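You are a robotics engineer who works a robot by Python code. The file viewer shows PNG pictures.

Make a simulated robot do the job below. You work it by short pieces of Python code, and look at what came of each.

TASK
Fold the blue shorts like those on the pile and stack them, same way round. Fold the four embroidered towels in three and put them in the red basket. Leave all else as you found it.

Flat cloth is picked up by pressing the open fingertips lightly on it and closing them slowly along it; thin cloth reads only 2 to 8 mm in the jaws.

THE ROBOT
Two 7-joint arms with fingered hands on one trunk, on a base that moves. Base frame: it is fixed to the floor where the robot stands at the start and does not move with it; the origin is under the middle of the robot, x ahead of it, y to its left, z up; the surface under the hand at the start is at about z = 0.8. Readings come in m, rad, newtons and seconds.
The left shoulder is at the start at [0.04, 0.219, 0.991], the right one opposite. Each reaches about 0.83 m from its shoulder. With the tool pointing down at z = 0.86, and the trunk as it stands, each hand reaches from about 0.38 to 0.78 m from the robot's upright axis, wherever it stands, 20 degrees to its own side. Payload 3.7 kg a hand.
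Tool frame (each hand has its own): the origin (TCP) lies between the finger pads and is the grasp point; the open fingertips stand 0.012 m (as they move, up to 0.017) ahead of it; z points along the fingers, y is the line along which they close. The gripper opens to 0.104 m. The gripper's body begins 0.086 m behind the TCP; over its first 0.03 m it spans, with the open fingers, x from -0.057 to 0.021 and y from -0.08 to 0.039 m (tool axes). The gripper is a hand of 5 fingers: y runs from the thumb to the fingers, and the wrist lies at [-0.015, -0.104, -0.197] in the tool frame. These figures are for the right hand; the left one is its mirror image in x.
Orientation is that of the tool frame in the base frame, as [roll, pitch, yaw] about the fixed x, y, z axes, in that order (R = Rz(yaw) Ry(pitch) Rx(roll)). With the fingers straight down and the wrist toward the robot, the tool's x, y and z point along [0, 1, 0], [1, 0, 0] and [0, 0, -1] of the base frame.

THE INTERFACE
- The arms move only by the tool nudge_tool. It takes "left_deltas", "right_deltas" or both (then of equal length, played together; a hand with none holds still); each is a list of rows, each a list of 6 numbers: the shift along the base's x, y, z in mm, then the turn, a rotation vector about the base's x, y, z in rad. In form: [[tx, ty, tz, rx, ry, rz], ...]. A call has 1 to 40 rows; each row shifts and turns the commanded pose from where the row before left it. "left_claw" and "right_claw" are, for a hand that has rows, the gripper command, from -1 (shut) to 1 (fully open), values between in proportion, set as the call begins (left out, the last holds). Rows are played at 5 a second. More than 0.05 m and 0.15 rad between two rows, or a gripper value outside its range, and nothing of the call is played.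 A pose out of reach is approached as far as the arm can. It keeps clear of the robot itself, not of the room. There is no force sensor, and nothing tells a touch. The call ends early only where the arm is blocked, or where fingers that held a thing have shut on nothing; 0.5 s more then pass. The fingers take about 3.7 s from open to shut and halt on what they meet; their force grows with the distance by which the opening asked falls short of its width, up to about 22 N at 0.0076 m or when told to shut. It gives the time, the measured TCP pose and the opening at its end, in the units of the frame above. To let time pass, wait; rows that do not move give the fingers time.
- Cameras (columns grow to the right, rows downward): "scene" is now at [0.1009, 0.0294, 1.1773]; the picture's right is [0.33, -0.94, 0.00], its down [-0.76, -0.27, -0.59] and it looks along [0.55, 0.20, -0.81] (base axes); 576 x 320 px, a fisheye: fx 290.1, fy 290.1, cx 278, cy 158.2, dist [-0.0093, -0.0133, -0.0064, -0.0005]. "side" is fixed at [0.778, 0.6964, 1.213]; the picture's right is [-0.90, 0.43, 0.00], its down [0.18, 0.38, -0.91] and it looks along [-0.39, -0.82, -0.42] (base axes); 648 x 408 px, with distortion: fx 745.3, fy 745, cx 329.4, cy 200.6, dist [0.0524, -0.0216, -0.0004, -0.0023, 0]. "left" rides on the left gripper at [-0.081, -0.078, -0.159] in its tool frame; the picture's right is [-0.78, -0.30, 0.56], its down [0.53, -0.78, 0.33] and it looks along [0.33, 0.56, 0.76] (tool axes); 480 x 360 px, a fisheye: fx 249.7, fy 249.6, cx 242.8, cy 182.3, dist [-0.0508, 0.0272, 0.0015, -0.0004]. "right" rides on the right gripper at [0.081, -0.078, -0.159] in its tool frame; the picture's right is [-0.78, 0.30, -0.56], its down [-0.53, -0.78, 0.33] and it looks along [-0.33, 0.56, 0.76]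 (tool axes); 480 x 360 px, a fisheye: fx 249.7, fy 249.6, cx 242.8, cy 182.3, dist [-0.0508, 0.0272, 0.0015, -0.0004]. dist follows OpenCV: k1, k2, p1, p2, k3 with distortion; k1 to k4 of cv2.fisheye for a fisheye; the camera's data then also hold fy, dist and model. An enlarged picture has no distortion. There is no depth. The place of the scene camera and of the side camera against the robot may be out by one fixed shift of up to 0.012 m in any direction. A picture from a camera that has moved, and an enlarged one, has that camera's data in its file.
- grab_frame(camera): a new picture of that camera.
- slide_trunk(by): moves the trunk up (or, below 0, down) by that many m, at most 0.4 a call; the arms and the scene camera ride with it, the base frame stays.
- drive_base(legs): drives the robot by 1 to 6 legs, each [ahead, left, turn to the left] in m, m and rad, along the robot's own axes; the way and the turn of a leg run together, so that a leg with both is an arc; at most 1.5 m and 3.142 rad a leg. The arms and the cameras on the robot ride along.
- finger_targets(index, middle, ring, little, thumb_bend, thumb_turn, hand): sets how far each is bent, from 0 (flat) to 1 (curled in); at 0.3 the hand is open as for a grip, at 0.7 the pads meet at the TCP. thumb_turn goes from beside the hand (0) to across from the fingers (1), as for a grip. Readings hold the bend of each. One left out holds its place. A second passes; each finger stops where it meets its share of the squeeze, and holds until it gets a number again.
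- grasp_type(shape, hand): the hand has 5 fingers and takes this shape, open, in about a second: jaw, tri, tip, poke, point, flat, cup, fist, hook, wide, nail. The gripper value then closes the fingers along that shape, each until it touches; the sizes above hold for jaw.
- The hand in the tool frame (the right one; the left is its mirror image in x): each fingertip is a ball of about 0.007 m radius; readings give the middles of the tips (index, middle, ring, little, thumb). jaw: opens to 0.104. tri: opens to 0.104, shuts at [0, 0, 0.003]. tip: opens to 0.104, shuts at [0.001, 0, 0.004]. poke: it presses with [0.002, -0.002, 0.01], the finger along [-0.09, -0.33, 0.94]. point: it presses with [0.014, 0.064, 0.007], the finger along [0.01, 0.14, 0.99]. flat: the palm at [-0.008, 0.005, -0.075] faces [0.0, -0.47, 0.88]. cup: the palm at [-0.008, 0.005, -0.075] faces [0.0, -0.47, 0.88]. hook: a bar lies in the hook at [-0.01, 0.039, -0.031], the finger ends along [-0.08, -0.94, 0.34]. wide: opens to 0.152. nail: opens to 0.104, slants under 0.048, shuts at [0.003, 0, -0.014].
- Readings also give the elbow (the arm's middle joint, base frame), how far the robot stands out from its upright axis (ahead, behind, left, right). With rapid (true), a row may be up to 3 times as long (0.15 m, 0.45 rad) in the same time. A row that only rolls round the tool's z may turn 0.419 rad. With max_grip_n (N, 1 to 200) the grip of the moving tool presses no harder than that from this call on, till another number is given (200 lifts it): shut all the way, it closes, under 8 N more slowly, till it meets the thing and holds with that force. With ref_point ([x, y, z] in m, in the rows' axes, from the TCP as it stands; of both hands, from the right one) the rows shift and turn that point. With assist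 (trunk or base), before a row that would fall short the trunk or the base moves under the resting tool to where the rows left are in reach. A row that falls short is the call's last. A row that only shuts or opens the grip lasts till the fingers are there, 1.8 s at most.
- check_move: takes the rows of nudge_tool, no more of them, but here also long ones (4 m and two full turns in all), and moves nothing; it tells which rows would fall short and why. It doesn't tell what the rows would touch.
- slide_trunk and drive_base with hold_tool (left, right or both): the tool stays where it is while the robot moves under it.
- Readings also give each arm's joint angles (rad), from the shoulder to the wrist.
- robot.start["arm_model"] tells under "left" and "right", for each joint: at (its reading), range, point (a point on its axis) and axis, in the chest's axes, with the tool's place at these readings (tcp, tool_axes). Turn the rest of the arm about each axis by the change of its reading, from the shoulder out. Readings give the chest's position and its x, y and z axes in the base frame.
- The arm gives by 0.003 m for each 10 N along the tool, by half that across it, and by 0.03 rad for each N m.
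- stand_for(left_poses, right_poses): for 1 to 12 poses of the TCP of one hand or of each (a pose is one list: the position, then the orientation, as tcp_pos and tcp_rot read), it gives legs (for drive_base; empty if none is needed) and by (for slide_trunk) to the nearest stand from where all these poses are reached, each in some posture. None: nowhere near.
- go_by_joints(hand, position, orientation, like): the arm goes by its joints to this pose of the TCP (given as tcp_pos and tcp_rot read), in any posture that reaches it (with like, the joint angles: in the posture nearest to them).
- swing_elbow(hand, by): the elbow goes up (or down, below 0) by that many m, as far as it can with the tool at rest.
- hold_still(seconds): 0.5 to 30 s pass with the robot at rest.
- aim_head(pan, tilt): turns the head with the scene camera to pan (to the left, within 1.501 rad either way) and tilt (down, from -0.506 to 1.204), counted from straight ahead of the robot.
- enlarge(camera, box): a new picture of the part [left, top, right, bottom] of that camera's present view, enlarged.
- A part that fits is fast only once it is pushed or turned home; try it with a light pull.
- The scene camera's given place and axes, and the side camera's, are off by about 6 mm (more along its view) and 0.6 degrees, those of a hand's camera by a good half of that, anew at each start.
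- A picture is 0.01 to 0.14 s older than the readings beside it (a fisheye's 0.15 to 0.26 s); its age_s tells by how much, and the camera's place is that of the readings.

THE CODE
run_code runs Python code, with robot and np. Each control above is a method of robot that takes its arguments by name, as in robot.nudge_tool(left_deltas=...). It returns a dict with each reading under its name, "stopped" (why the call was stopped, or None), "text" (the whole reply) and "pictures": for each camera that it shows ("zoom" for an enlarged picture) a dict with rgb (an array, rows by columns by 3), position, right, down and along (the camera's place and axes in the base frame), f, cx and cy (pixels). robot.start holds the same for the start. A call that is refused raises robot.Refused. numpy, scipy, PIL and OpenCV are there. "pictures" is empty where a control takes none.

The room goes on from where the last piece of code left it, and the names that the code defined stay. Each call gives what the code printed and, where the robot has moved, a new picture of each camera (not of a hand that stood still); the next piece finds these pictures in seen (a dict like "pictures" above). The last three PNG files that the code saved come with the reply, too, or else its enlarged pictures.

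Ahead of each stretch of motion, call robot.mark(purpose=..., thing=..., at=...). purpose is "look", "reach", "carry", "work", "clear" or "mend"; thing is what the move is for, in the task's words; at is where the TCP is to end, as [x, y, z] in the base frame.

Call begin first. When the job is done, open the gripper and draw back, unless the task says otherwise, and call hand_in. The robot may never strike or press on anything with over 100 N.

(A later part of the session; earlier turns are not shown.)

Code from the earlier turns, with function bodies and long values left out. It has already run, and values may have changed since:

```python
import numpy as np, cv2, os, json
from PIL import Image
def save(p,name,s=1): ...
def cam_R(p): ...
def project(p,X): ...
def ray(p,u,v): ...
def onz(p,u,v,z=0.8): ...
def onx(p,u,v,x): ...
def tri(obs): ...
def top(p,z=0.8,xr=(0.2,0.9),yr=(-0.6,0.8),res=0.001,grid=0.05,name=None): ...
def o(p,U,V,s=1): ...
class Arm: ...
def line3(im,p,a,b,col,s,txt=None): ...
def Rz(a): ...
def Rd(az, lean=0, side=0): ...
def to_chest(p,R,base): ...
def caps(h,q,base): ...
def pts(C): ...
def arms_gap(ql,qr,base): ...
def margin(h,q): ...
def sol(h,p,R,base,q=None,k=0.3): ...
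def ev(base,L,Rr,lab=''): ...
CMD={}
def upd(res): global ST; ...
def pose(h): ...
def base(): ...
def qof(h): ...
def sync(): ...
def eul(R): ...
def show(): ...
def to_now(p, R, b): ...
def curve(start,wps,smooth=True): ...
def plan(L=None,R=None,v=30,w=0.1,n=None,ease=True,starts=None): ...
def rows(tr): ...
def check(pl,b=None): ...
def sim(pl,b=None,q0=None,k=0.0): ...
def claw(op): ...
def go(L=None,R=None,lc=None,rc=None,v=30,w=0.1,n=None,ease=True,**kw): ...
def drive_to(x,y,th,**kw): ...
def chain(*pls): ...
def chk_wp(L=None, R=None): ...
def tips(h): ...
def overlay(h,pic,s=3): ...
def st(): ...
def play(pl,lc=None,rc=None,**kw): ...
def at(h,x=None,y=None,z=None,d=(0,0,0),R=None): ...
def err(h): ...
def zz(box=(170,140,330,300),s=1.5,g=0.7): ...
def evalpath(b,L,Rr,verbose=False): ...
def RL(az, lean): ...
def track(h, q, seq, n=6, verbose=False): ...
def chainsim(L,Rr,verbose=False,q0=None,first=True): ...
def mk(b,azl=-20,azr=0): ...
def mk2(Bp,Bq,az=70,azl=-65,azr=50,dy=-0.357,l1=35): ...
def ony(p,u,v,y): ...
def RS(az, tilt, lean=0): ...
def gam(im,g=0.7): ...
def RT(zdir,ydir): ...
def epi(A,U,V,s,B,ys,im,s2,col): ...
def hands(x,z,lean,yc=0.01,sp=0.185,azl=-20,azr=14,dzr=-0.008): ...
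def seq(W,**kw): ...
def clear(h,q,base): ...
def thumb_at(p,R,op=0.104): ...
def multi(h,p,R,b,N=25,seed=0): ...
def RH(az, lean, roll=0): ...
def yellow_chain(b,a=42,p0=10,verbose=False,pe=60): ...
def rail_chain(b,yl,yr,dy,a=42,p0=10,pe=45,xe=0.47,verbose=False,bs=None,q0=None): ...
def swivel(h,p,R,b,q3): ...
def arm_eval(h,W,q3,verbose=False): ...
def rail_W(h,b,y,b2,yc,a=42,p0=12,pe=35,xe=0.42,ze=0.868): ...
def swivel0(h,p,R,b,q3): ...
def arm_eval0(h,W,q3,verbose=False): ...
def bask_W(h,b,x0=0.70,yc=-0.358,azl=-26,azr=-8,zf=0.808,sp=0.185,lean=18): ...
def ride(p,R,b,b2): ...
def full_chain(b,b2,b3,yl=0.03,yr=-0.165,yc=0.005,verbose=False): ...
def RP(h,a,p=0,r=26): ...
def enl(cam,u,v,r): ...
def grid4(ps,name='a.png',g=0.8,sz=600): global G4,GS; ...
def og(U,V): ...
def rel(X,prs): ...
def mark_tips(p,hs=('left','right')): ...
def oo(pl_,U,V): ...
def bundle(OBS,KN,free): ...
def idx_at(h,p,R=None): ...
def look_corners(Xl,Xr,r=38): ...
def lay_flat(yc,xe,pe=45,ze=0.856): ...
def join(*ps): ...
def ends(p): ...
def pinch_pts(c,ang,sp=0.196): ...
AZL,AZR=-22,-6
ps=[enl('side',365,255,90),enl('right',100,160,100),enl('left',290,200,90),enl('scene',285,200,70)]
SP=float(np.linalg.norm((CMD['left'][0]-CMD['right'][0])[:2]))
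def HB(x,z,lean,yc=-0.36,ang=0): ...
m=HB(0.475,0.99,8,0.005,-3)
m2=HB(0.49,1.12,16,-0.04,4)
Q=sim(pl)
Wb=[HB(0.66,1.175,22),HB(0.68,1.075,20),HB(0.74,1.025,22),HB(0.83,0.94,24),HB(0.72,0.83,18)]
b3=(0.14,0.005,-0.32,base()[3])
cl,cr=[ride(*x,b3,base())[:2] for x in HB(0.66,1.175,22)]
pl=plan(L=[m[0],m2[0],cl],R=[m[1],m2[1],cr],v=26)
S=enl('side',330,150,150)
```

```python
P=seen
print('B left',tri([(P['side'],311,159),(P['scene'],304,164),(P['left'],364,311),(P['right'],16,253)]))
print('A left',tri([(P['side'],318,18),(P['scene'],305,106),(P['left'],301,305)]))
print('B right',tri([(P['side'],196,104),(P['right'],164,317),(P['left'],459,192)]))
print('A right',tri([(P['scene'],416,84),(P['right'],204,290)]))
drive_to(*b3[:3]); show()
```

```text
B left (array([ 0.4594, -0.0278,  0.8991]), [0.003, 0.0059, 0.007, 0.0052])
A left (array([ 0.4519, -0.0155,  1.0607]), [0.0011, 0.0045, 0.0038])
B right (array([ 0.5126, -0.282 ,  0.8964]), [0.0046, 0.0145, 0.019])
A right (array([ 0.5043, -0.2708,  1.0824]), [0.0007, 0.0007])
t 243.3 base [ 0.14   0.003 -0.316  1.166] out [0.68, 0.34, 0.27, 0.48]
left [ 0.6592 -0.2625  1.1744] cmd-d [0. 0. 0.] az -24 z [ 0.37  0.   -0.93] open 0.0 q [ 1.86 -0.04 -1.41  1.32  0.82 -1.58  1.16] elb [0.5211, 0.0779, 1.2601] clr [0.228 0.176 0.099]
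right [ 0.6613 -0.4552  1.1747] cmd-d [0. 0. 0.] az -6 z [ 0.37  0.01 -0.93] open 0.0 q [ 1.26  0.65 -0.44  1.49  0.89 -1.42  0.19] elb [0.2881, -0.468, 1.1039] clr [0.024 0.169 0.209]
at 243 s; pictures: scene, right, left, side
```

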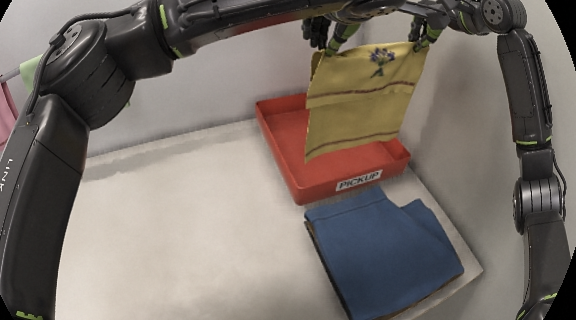

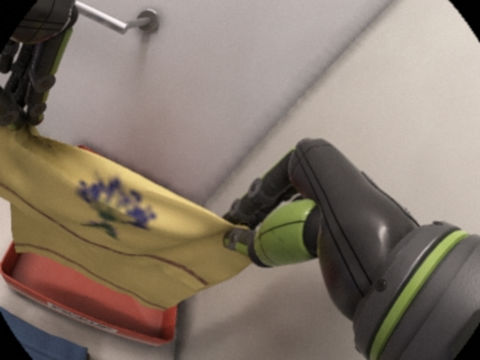

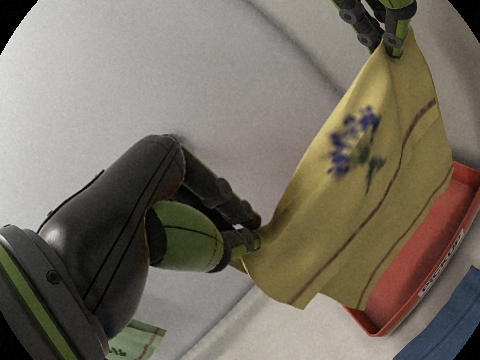

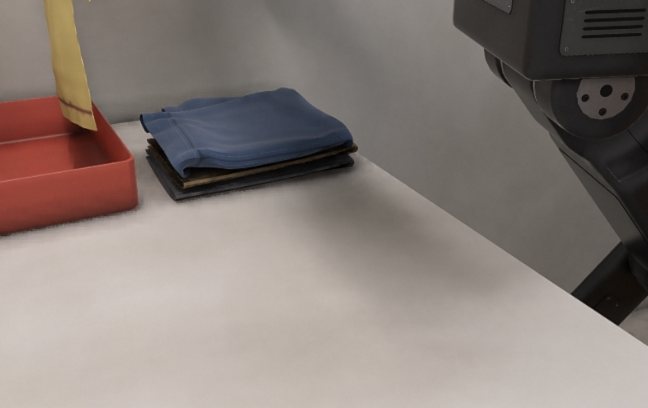

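```python
Wb=[HB(0.672,1.12,22),HB(0.695,1.081,22),HB(0.75,1.042,24),HB(0.838,0.945,30)]
pl=plan(L=[w[0] for w in Wb],R=[w[1] for w in Wb],v=20); sim(pl); print(len(pl['left'][0]),check(pl))
Wb2=[HB(0.80,0.92,28),HB(0.755,0.874,24),HB(0.716,0.83,18)]
```

```text
sim left maxerr 0.000 minclr(wall,tab,chest) [0.136 0.104 0.095] margin 0.25 qend [ 1.43 -0.15 -1.7   0.65  0.42 -0.86  1.23]
 sim right maxerr 0.000 minclr(wall,tab,chest) [0.025 0.11  0.141] margin 0.48 qend [ 1.18  0.23 -0.51  0.51  0.96 -0.5  -0.39]
 gap 0.012
19 every row is in reach
at 247 s; pictures: scene, side
```

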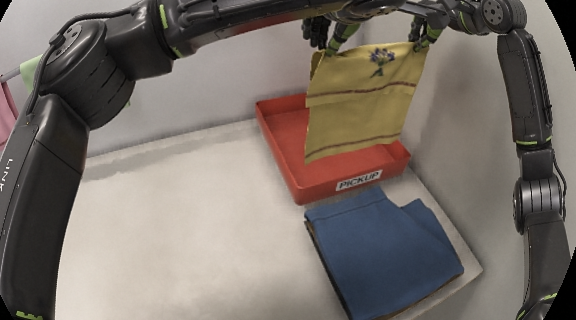

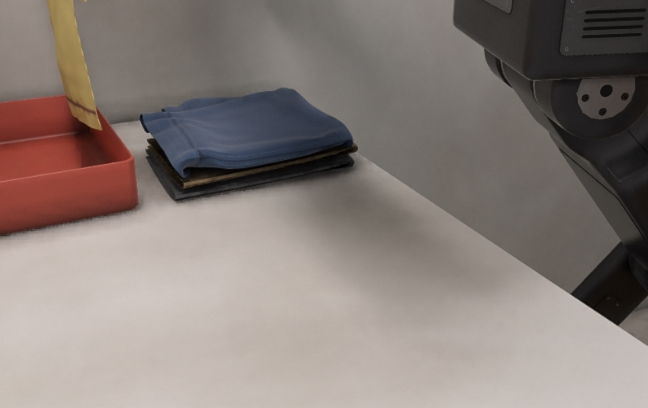

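```python
robot.mark(purpose='work',thing='yellow towel',at=[0.716,-0.264,0.83])
play(pl); show()
grid4([enl('side',100,150,100),enl('scene',335,150,80),enl('left',340,230,130),enl('right',130,230,130)],g=0.7)
```

```text
t 251.4 base [ 0.141  0.004 -0.316  1.166] out [0.84, 0.34, 0.28, 0.35]
left [ 0.8388 -0.2639  0.9452] cmd-d [0.8 0.1 0.2] az -25 z [ 0.5   0.   -0.87] open 0.0 q [ 1.41 -0.15 -1.62  0.65  0.36 -0.88  1.19] elb [0.5141, 0.0441, 1.117] clr [0.136 0.119 0.094]
right [ 0.8382 -0.4554  0.9457] cmd-d [0.2 0.6 0.7] az -7 z [ 0.5  -0.01 -0.87] open 0.0 q [ 1.17  0.24 -0.5   0.56  0.93 -0.52 -0.36] elb [0.3651, -0.3669, 1.0611] clr [0.029 0.115 0.142]
at 252 s; pictures: scene, right, left, side, a.png
```

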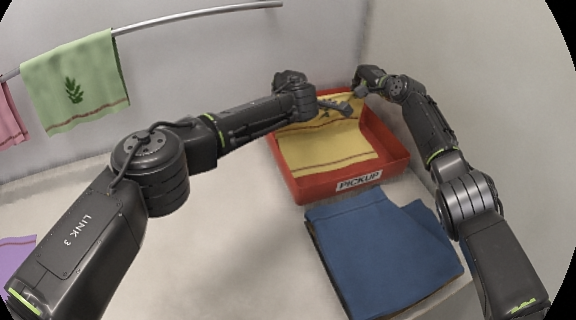

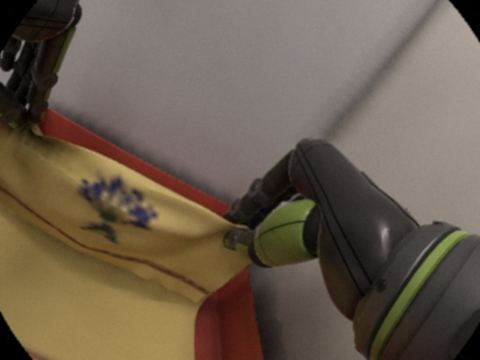

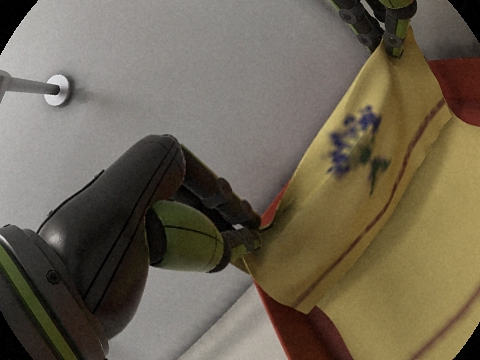

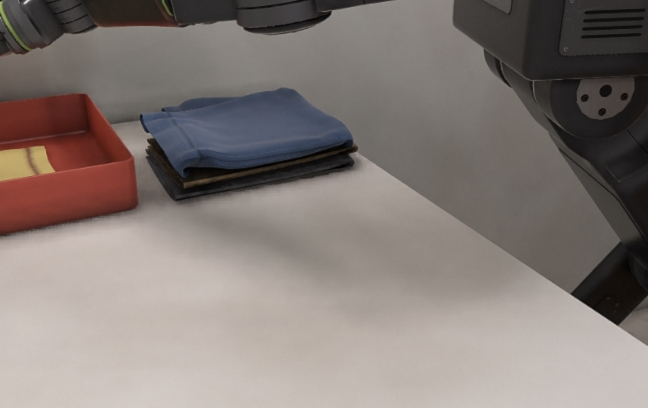

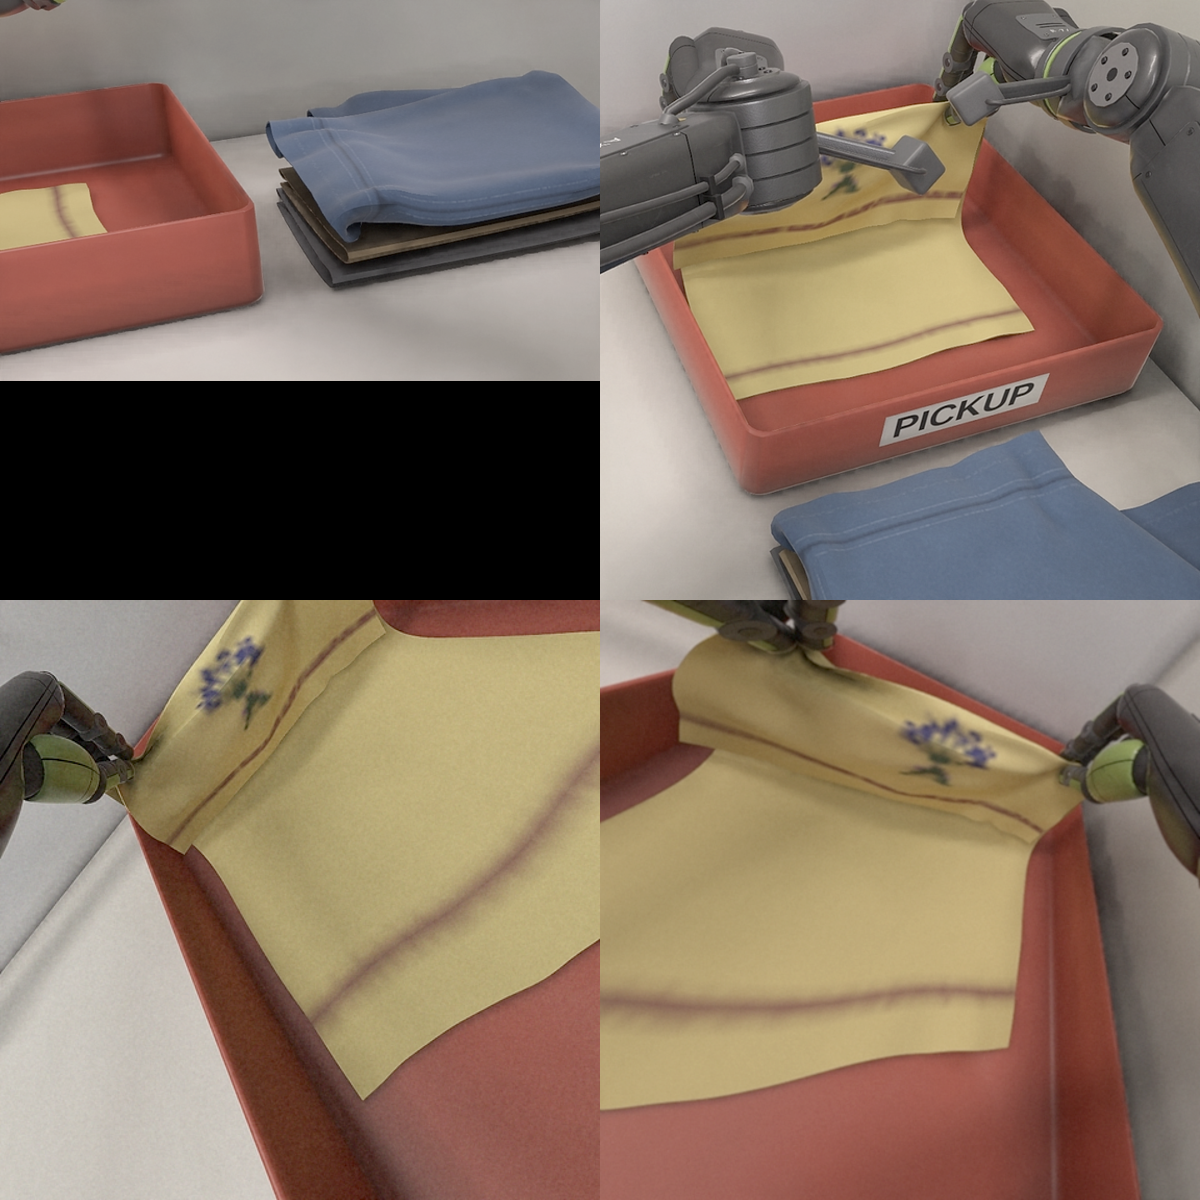

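```python
for n,uv in [('L left cam',(363,1099)),('mid left cam',(590,944)),('R right cam',(1008,1046)),('mid right cam',(620,1108)),('R scene',(1032,330)),('mid scene',(880,372)),('R side',(88,183))]: print(n,np.round(onz(*og(*uv),0.806),3))
print(tri([og(1008,1046),og(1032,330),og(88,183)]))
print('A hem L',tri([og(186,854),og(679,737),og(674,268)])); print('A hem R',tri([og(384,631),og(1031,846),og(955,216)]))
```

```text
L left cam [ 0.695 -0.227  0.806]
mid left cam [ 0.69  -0.344  0.806]
R right cam [ 0.708 -0.489  0.806]
mid right cam [ 0.705 -0.326  0.806]
R scene [ 0.7   -0.481  0.806]
mid scene [ 0.696 -0.341  0.806]
R side [ 0.706 -0.464  0.806]
(array([ 0.7068, -0.4904,  0.7972]), [0.003, 0.0025, 0.0023])
A hem L (array([ 0.8392, -0.2179,  0.8249]), [0.0072, 0.0038, 0.0034])
A hem R (array([ 0.8228, -0.4778,  0.8365]), [0.006, 0.0037, 0.0058])
at 252 s; pictures: none, as the robot has not moved
```

```python
Wb2=[HB(0.80,0.925,28,-0.362),HB(0.755,0.878,24,-0.363),HB(0.712,0.829,18,-0.362)]
pl=plan(L=[w[0] for w in Wb2],R=[w[1] for w in Wb2],v=18); sim(pl); play(pl); show()
grid4([enl('side',100,150,100),enl('scene',335,150,60),enl('left',300,180,150),enl('right',160,180,150)],g=0.7)
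```

```text
sim left maxerr 0.000 minclr(wall,tab,chest) [0.135 0.014 0.092] margin 0.25 qend [ 1.23 -0.07 -1.67  1.03  0.33 -1.12  1.39]
 sim right maxerr 0.000 minclr(wall,tab,chest) [0.023 0.011 0.141] margin 0.48 qend [ 0.74  0.48 -0.51  1.13  0.74 -0.72 -0.03]
 gap 0.012
t 255.3 base [ 0.14   0.004 -0.316  1.166] out [0.73, 0.34, 0.27, 0.43]
left [ 0.7127 -0.2655  0.8294] cmd-d [0.7 0.5 0.4] az -23 z [ 0.31 -0.   -0.95] open 0.0 q [ 1.2  -0.07 -1.6   1.03  0.28 -1.13  1.35] elb [0.5088, 0.0719, 1.0529] clr [0.225 0.017 0.09 ]
right [ 0.7119 -0.458   0.8289] cmd-d [-0.1  0.  -0.1] az -7 z [ 0.31 -0.   -0.95] open 0.0 q [ 0.74  0.49 -0.52  1.14  0.74 -0.72 -0.02] elb [0.258, -0.4119, 0.9699] clr [0.024 0.014 0.161]
at 255 s; pictures: scene, right, left, side, a.png
```

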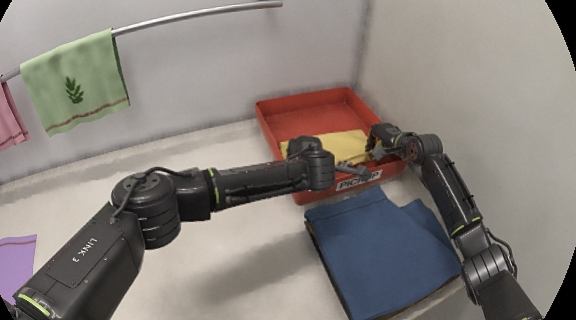

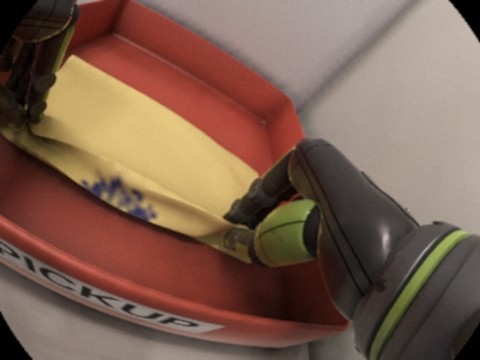

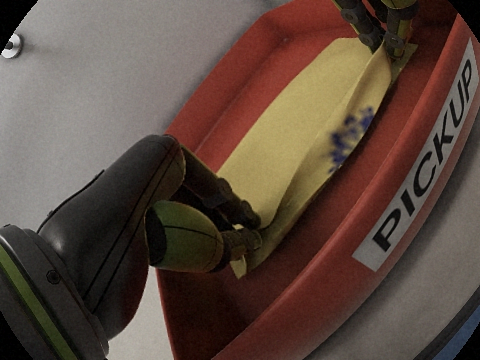

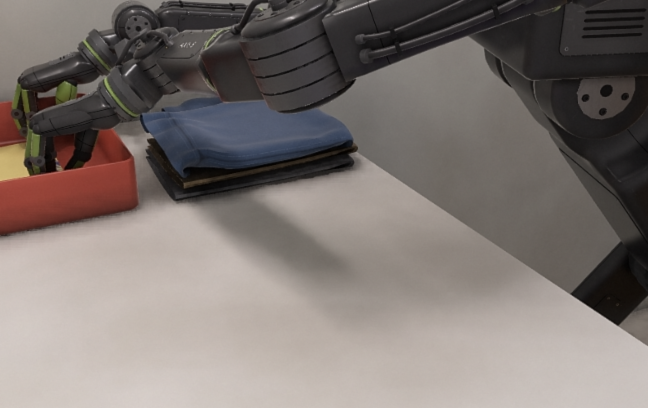

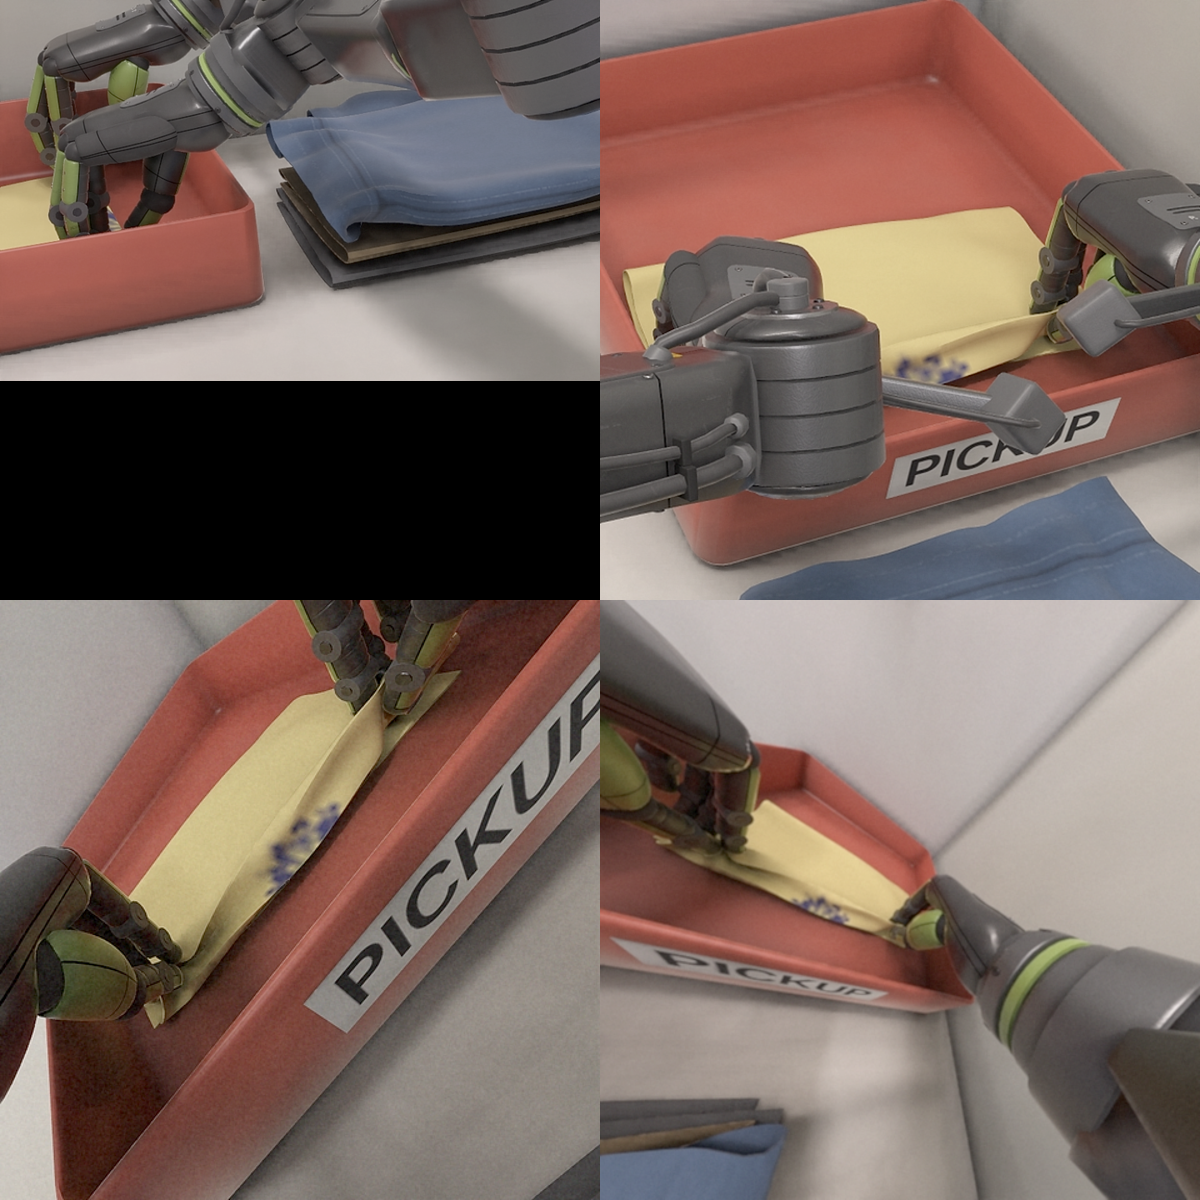

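```python
print('F2',np.round(onz(*og(1010,209),0.812),3),np.round(onz(*og(622,272),0.812),3),np.round(onz(*og(820,230),0.812),3))
robot.mark(purpose='clear',thing='yellow towel',at=[0.70,-0.20,0.98])
p1=plan(L=[at('left',d=(-0.002,0,0.004))],R=[at('right',d=(-0.002,0,0.004))],n=5,ease=False)
p2=plan(L=[at('left',d=(-0.003,0.0,0.03)),at('left',d=(-0.005,0.02,0.08)),at('left',d=(-0.02,0.09,0.16),R=RL(-14,25))],R=[at('right',d=(-0.003,0.0,0.03)),at('right',d=(-0.005,0.005,0.08)),at('right',d=(-0.02,0.03,0.16),R=RL(-4,25))],v=24,starts=ends(p1))
pl=join(p1,p2); sim(pl); play(pl,lc=0.036,rc=0.036); show()
def bask_view(z=0.815):
    P={c:robot.grab_frame(camera=c)['pictures'][c] for c in ('left','right','scene')}
    ims=[]
    for c in P:
        u,v=project(P[c],np.array([0.77,-0.36,z])); Z=enl(c,u,v,{'scene':60}.get(c,115)); ims.append(top(Z,z,(0.62,0.92),(-0.56,-0.17),0.00065))
    Z=enl('side',70,160,70); im=np.array(Image.fromarray(Z['rgb']).resize((ims[0].shape[1],ims[0].shape[0])))
    Image.fromarray(gam(np.vstack([np.hstack(ims[:2]),np.hstack([ims[2],im])]),0.75)).save('a.png')
bask_view()
```

```text
F2 [ 0.818 -0.488  0.812] [ 0.838 -0.228  0.812] [ 0.837 -0.361  0.812]
 sim left maxerr 0.000 minclr(wall,tab,chest) [0.226 0.014 0.089] margin 0.33 qend [ 1.4   0.24 -1.5   1.69  0.33 -1.61  1.42]
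 sim right maxerr 0.000 minclr(wall,tab,chest) [0.023 0.011 0.16 ] margin 0.89 qend [ 0.81  0.6  -0.45  1.56  0.71 -1.    0.18]
 gap 0.012
t 259.6 base [ 0.14   0.004 -0.316  1.166] out [0.71, 0.34, 0.33, 0.47]
left [ 0.6932 -0.1762  0.9888] cmd-d [ 1.2 -0.2 -0.2] az -16 z [ 0.42 -0.   -0.91] open 0.0364 q [ 1.39  0.23 -1.48  1.69  0.32 -1.62  1.41] elb [0.5529, 0.157, 1.1129] clr [0.277 0.163 0.143]
right [ 0.6923 -0.4282  0.9892] cmd-d [ 0.3 -0.2  0.2] az -5 z [ 0.42 -0.   -0.91] open 0.0364 q [ 0.8   0.6  -0.44  1.57  0.7  -1.    0.18] elb [0.248, -0.4421, 0.9949] clr [0.05  0.066 0.186]
at 260 s; pictures: scene, right, left, side, a.png
```

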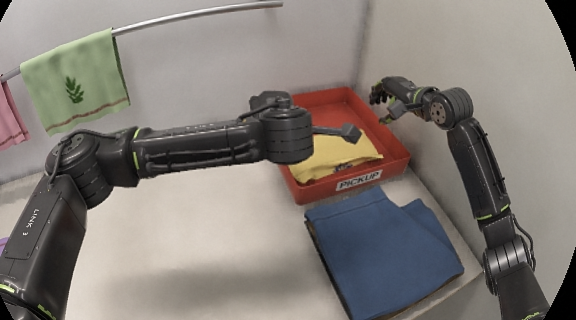

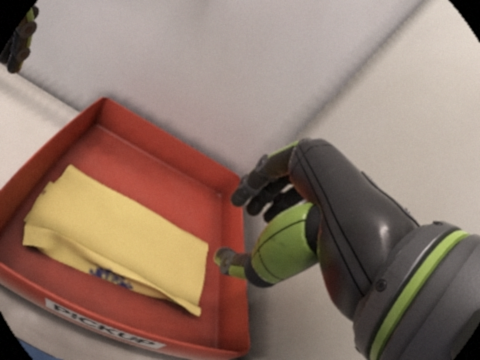

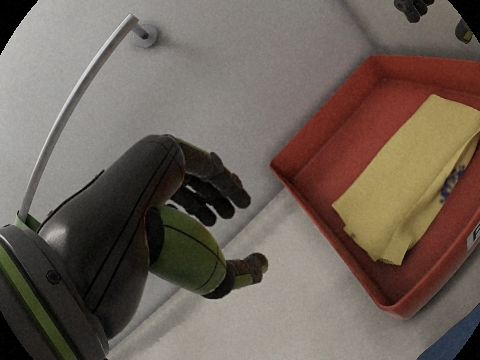

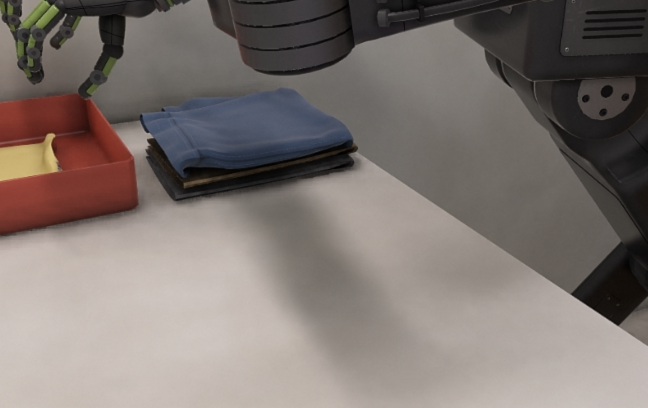

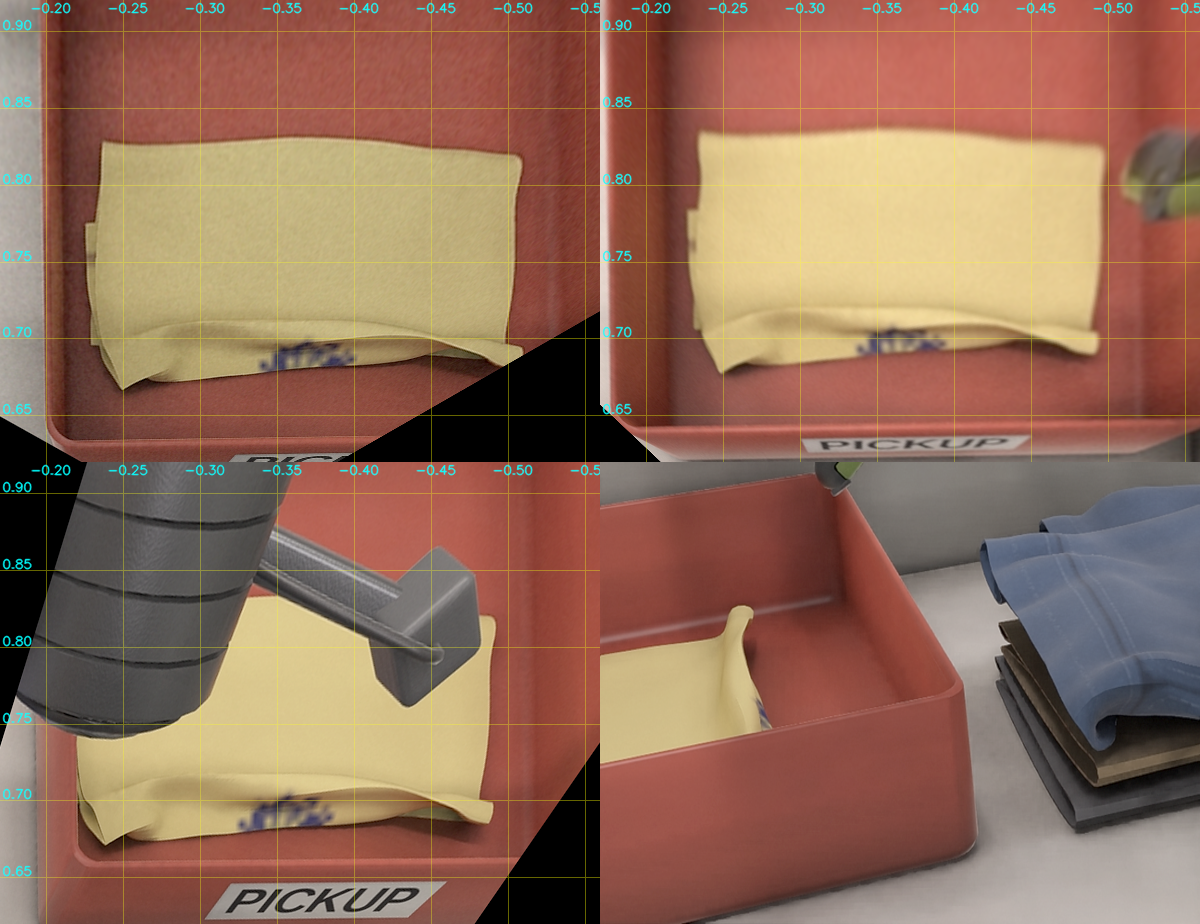

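```python
grid4([enl('left',375,225,55),enl('right',60,215,55),enl('right',170,280,55),enl('side',45,150,35)],g=0.65)
```

```text
at 260 s; pictures: a.png
```

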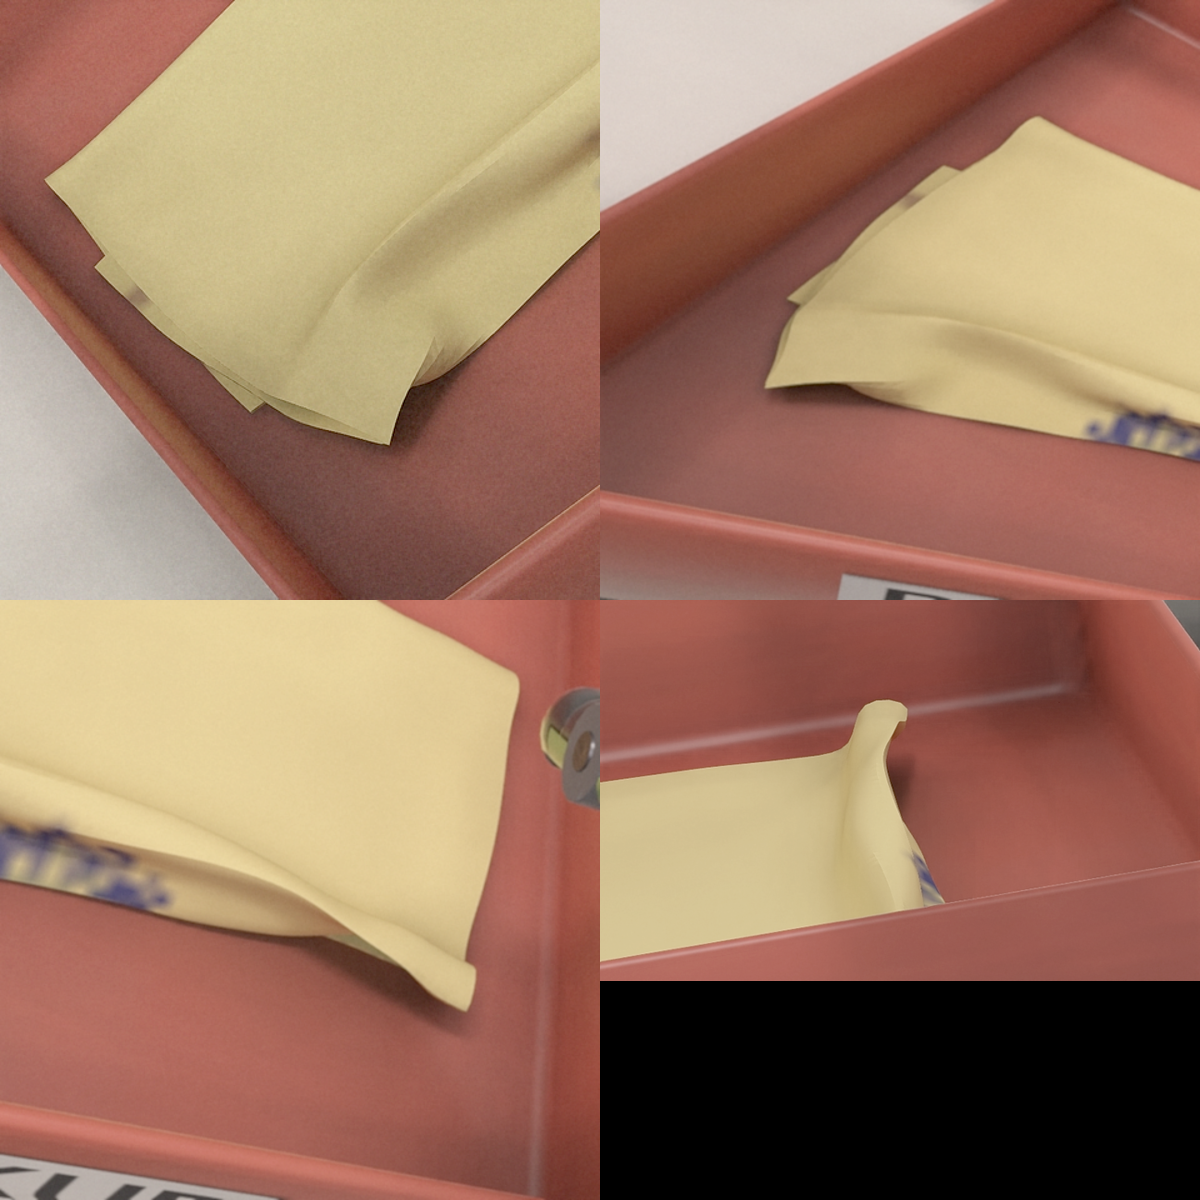

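```python
G0=list(G4)
print('side top right',np.round(ony(*og(880,702),-0.49),3),'base',np.round(ony(*og(845,752),-0.49),3))
print('Lcorner',tri([og(389,444),og(765,388)])); print('B corner',tri([og(251,412),og(788,299)])); print('A corner',tri([og(95,266),og(946,166)])); print('F2 corner',tri([og(46,180),og(1037,117)]))
# ridge line: match left-cam and right-cam curves
def curve_tri(A,B):
    out=[]
    Bs=np.vstack([np.linspace(B[i],B[i+1],20) for i in range(len(B)-1)])
    for a in A:
        r=[tri([og(*a),og(*b)]) for b in Bs]; k=int(np.argmin([x[1][0] for x in r])); out.append((np.round(r[k][0],3),r[k][1][0]))
    return out
for z in (0.822,0.83):
    print(z,'left cam',[np.round(onz(*og(*uv),z)[:2],3).tolist() for uv in [(315,330),(345,285),(400,222),(480,148),(590,65)]])
    print(z,'right cam',[np.round(onz(*og(*uv),z)[:2],3).tolist() for uv in [(830,313),(900,315),(1000,330),(1100,355),(1190,385),(100,808),(200,838),(290,885),(380,935),(470,968)]])
for uv in [(862,775),(865,810),(880,860),(890,895)]:
    print('side',[np.round(onz(*og(*uv),z)[:2],3).tolist() for z in (0.822,0.83)])
```

```text
side top right [ 0.694 -0.49   0.816] base [ 0.706 -0.49   0.802]
Lcorner (array([ 0.6735, -0.2489,  0.8119]), [0.0049, 0.0049])
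B corner (array([ 0.7087, -0.2279,  0.8007]), [0.0045, 0.0045])
A corner (array([ 0.7893, -0.2247,  0.8021]), [0.003, 0.0031])
F2 corner (array([ 0.8329, -0.2362,  0.8119]), [0.0024, 0.0024])
0.822 left cam [[0.698, -0.26], [0.703, -0.276], [0.707, -0.3], [0.709, -0.331], [0.708, -0.366]]
0.822 right cam [[0.703, -0.246], [0.709, -0.262], [0.716, -0.291], [0.719, -0.326], [0.719, -0.364], [0.712, -0.367], [0.712, -0.395], [0.707, -0.425], [0.701, -0.456], [0.7, -0.488]]
0.83 left cam [[0.694, -0.259], [0.698, -0.275], [0.702, -0.298], [0.704, -0.328], [0.703, -0.363]]
0.83 right cam [[0.698, -0.249], [0.705, -0.264], [0.711, -0.292], [0.714, -0.327], [0.714, -0.364], [0.707, -0.366], [0.708, -0.394], [0.703, -0.422], [0.697, -0.452], [0.696, -0.483]]
side [[0.707, -0.413], [0.709, -0.39]]
side [[0.71, -0.385], [0.711, -0.363]]
side [[0.71, -0.346], [0.712, -0.325]]
side [[0.711, -0.321], [0.713, -0.3]]
at 260 s; pictures: none, as the robot has not moved
```

```python
robot.mark(purpose='mend',thing='yellow towel',at=[0.705,-0.274,0.82])
tl=([0.705,-0.274,0.8185],RL(-22,3)); tr=([0.701,-0.463,0.817],RL(-3,3))
pl=plan(L=[([0.70,-0.262,0.90],RL(-21,10)),([0.705,-0.274,0.845],RL(-22,3)),tl],R=[([0.70,-0.458,0.90],RL(-3,10)),([0.701,-0.463,0.845],RL(-3,3)),tr],v=22); sim(pl)
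play(pl,lc=0.034,rc=0.034); show(); zz()
```

```text
sim left maxerr 0.000 minclr(wall,tab,chest) [0.218 0.017 0.083] margin 0.27 qend [ 1.2  -0.13 -1.46  0.83  0.58 -1.06  1.1 ]
 sim right maxerr 0.000 minclr(wall,tab,chest) [0.013 0.015 0.158] margin 0.84 qend [ 0.91  0.44 -0.59  0.92  0.81 -0.95 -0.14]
 gap 0.009
t 262.5 base [ 0.14   0.004 -0.316  1.166] out [0.74, 0.34, 0.28, 0.42]
left [ 0.7058 -0.2743  0.8192] cmd-d [ 0.8 -0.3  0.7] az -22 z [ 0.06  0.   -1.  ] open 0.0347 q [ 1.21 -0.13 -1.47  0.84  0.57 -1.07  1.1 ] elb [0.5018, 0.0541, 1.058] clr [0.217 0.02  0.084]
right [ 0.7014 -0.4628  0.8173] cmd-d [0.4 0.2 0.3] az -3 z [ 0.06  0.   -1.  ] open 0.035 q [ 0.91  0.44 -0.58  0.94  0.8  -0.96 -0.14] elb [0.2962, -0.4079, 1.0] clr [0.012 0.019 0.159]
at 262 s; pictures: scene, right, left, side, a.png
```

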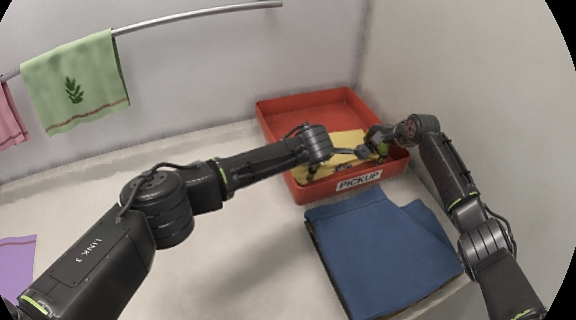

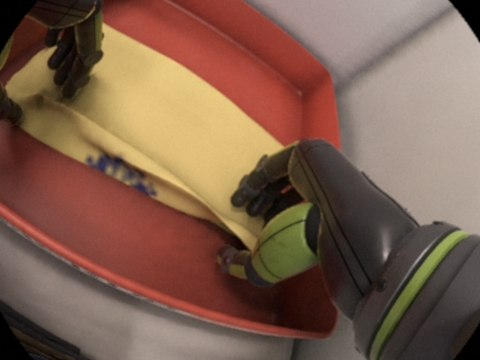

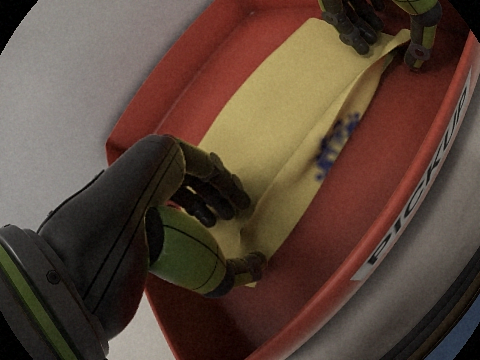

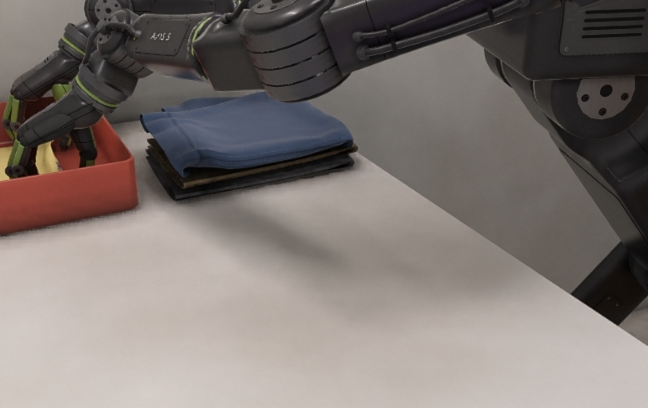

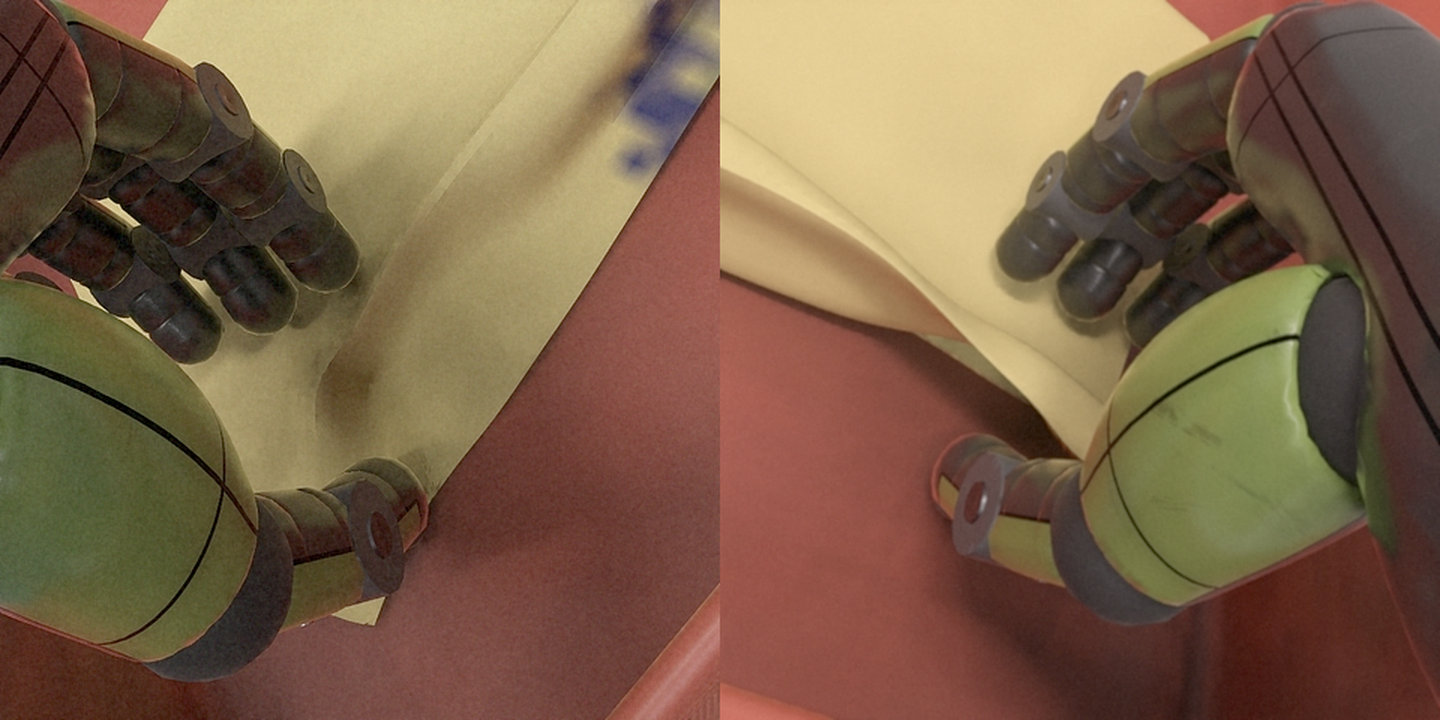

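```python
go(L=[at('left',d=(0,0,-0.0006))],R=[at('right',d=(0,0,0.0003))],lc=0,rc=0,n=8,ease=False); show(); zz()
```

```text
t 266.0 base [ 0.139  0.004 -0.316  1.166] out [0.73, 0.34, 0.28, 0.42]
left [ 0.7059 -0.275   0.8204] cmd-d [ 0.9 -1.   2.5] az -22 z [ 0.06  0.   -1.  ] open 0.0 q [ 1.21 -0.13 -1.47  0.83  0.57 -1.06  1.1 ] elb [0.5022, 0.0529, 1.0589] clr [0.217 0.022 0.084]
right [ 0.701  -0.4628  0.8182] cmd-d [0.  0.2 0.9] az -3 z [ 0.06 -0.   -1.  ] open 0.0 q [ 0.91  0.44 -0.58  0.94  0.8  -0.96 -0.14] elb [0.2968, -0.408, 1.0011] clr [0.013 0.019 0.159]
at 266 s; pictures: scene, right, left, side, a.png
```

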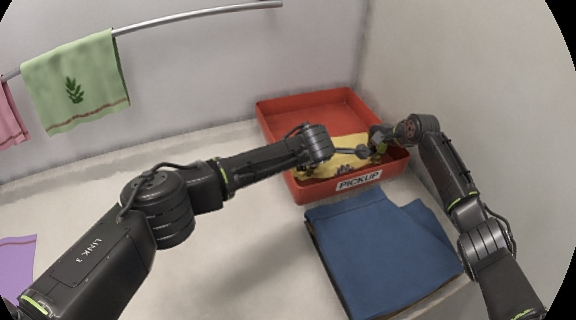

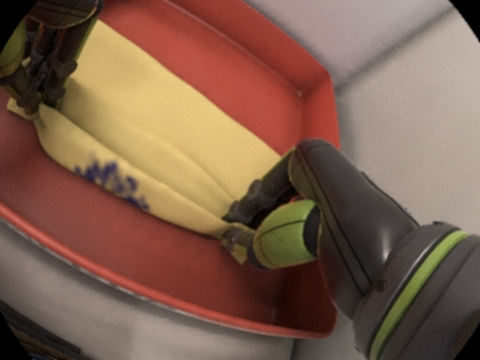

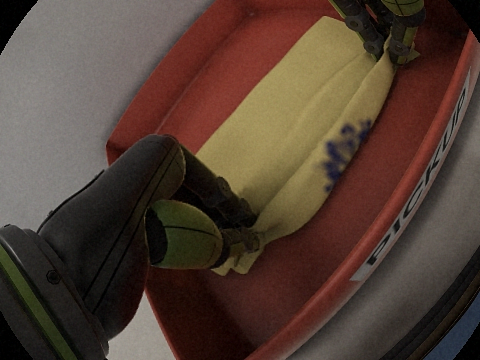

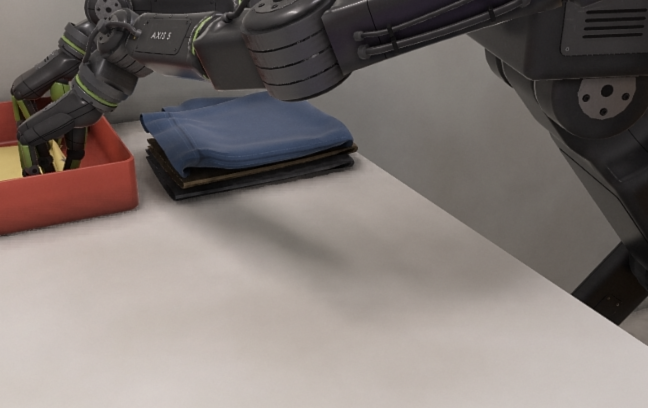

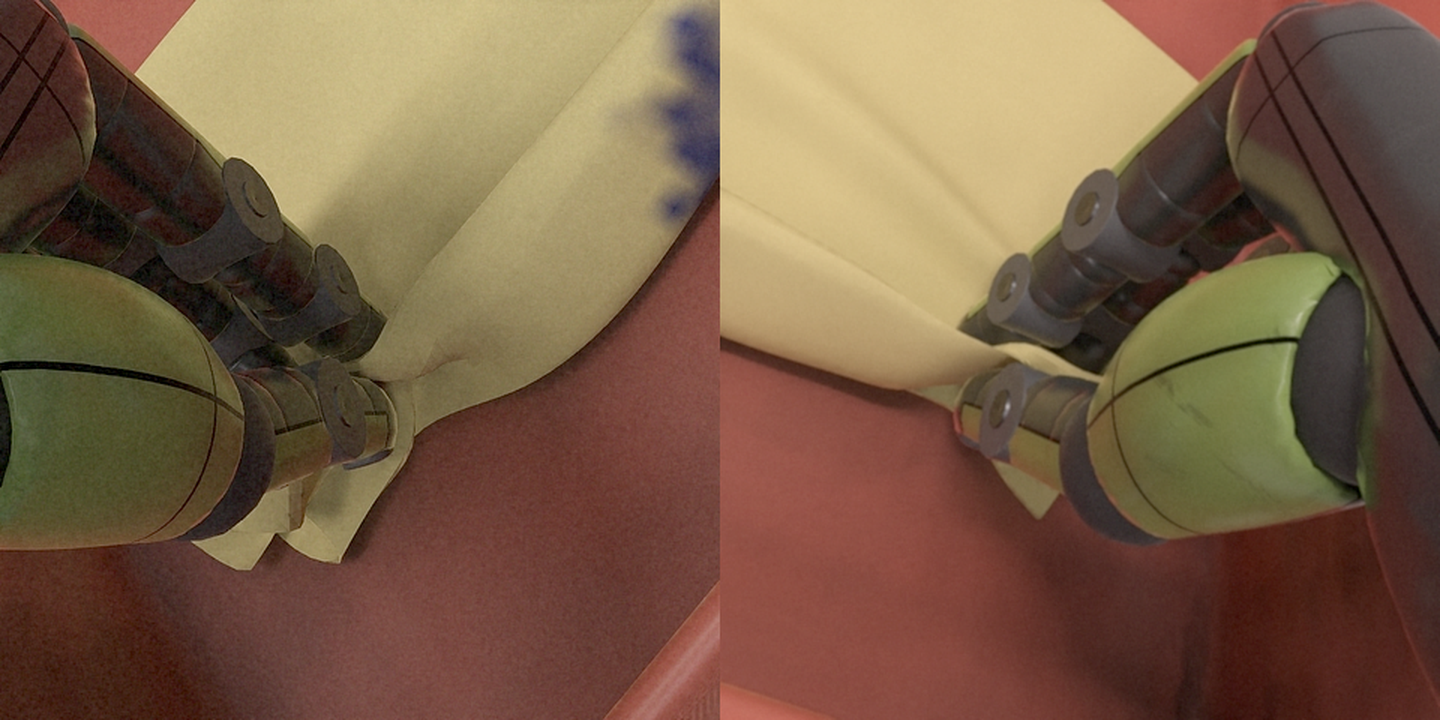

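```python
SP=0.187; AZL,AZR=-22,-3
Wb=[HB(0.715,0.862,8,-0.368),HB(0.765,0.915,18,-0.366),HB(0.832,0.948,28,-0.364)]
pl=plan(L=[w[0] for w in Wb],R=[w[1] for w in Wb],v=22); sim(pl); play(pl); show()
grid4([enl('side',100,150,100),enl('scene',335,150,70),enl('left',340,230,130),enl('right',130,230,130)],g=0.7)
```

```text
sim left maxerr 0.000 minclr(wall,tab,chest) [0.139 0.016 0.083] margin 0.22 qend [ 1.39 -0.18 -1.52  0.6   0.35 -0.88  1.11]
 sim right maxerr 0.000 minclr(wall,tab,chest) [0.013 0.015 0.142] margin 0.45 qend [ 1.2   0.23 -0.47  0.49  0.99 -0.57 -0.5 ]
 gap 0.009
t 269.4 base [ 0.141  0.003 -0.316  1.166] out [0.83, 0.34, 0.28, 0.35]
left [ 0.8328 -0.2701  0.9475] cmd-d [ 0.8  0.4 -0.5] az -25 z [ 0.47  0.   -0.88] open 0.0 q [ 1.39 -0.17 -1.51  0.63  0.33 -0.9   1.11] elb [0.5099, 0.0378, 1.1121] clr [0.139 0.124 0.091]
right [ 0.832  -0.4574  0.948 ] cmd-d [-0.   0.1  0. ] az -3 z [ 0.47 -0.   -0.88] open 0.0 q [ 1.18  0.24 -0.46  0.54  0.96 -0.58 -0.47] elb [0.3649, -0.3699, 1.0658] clr [0.021 0.121 0.144]
at 270 s; pictures: scene, right, left, side, a.png
```

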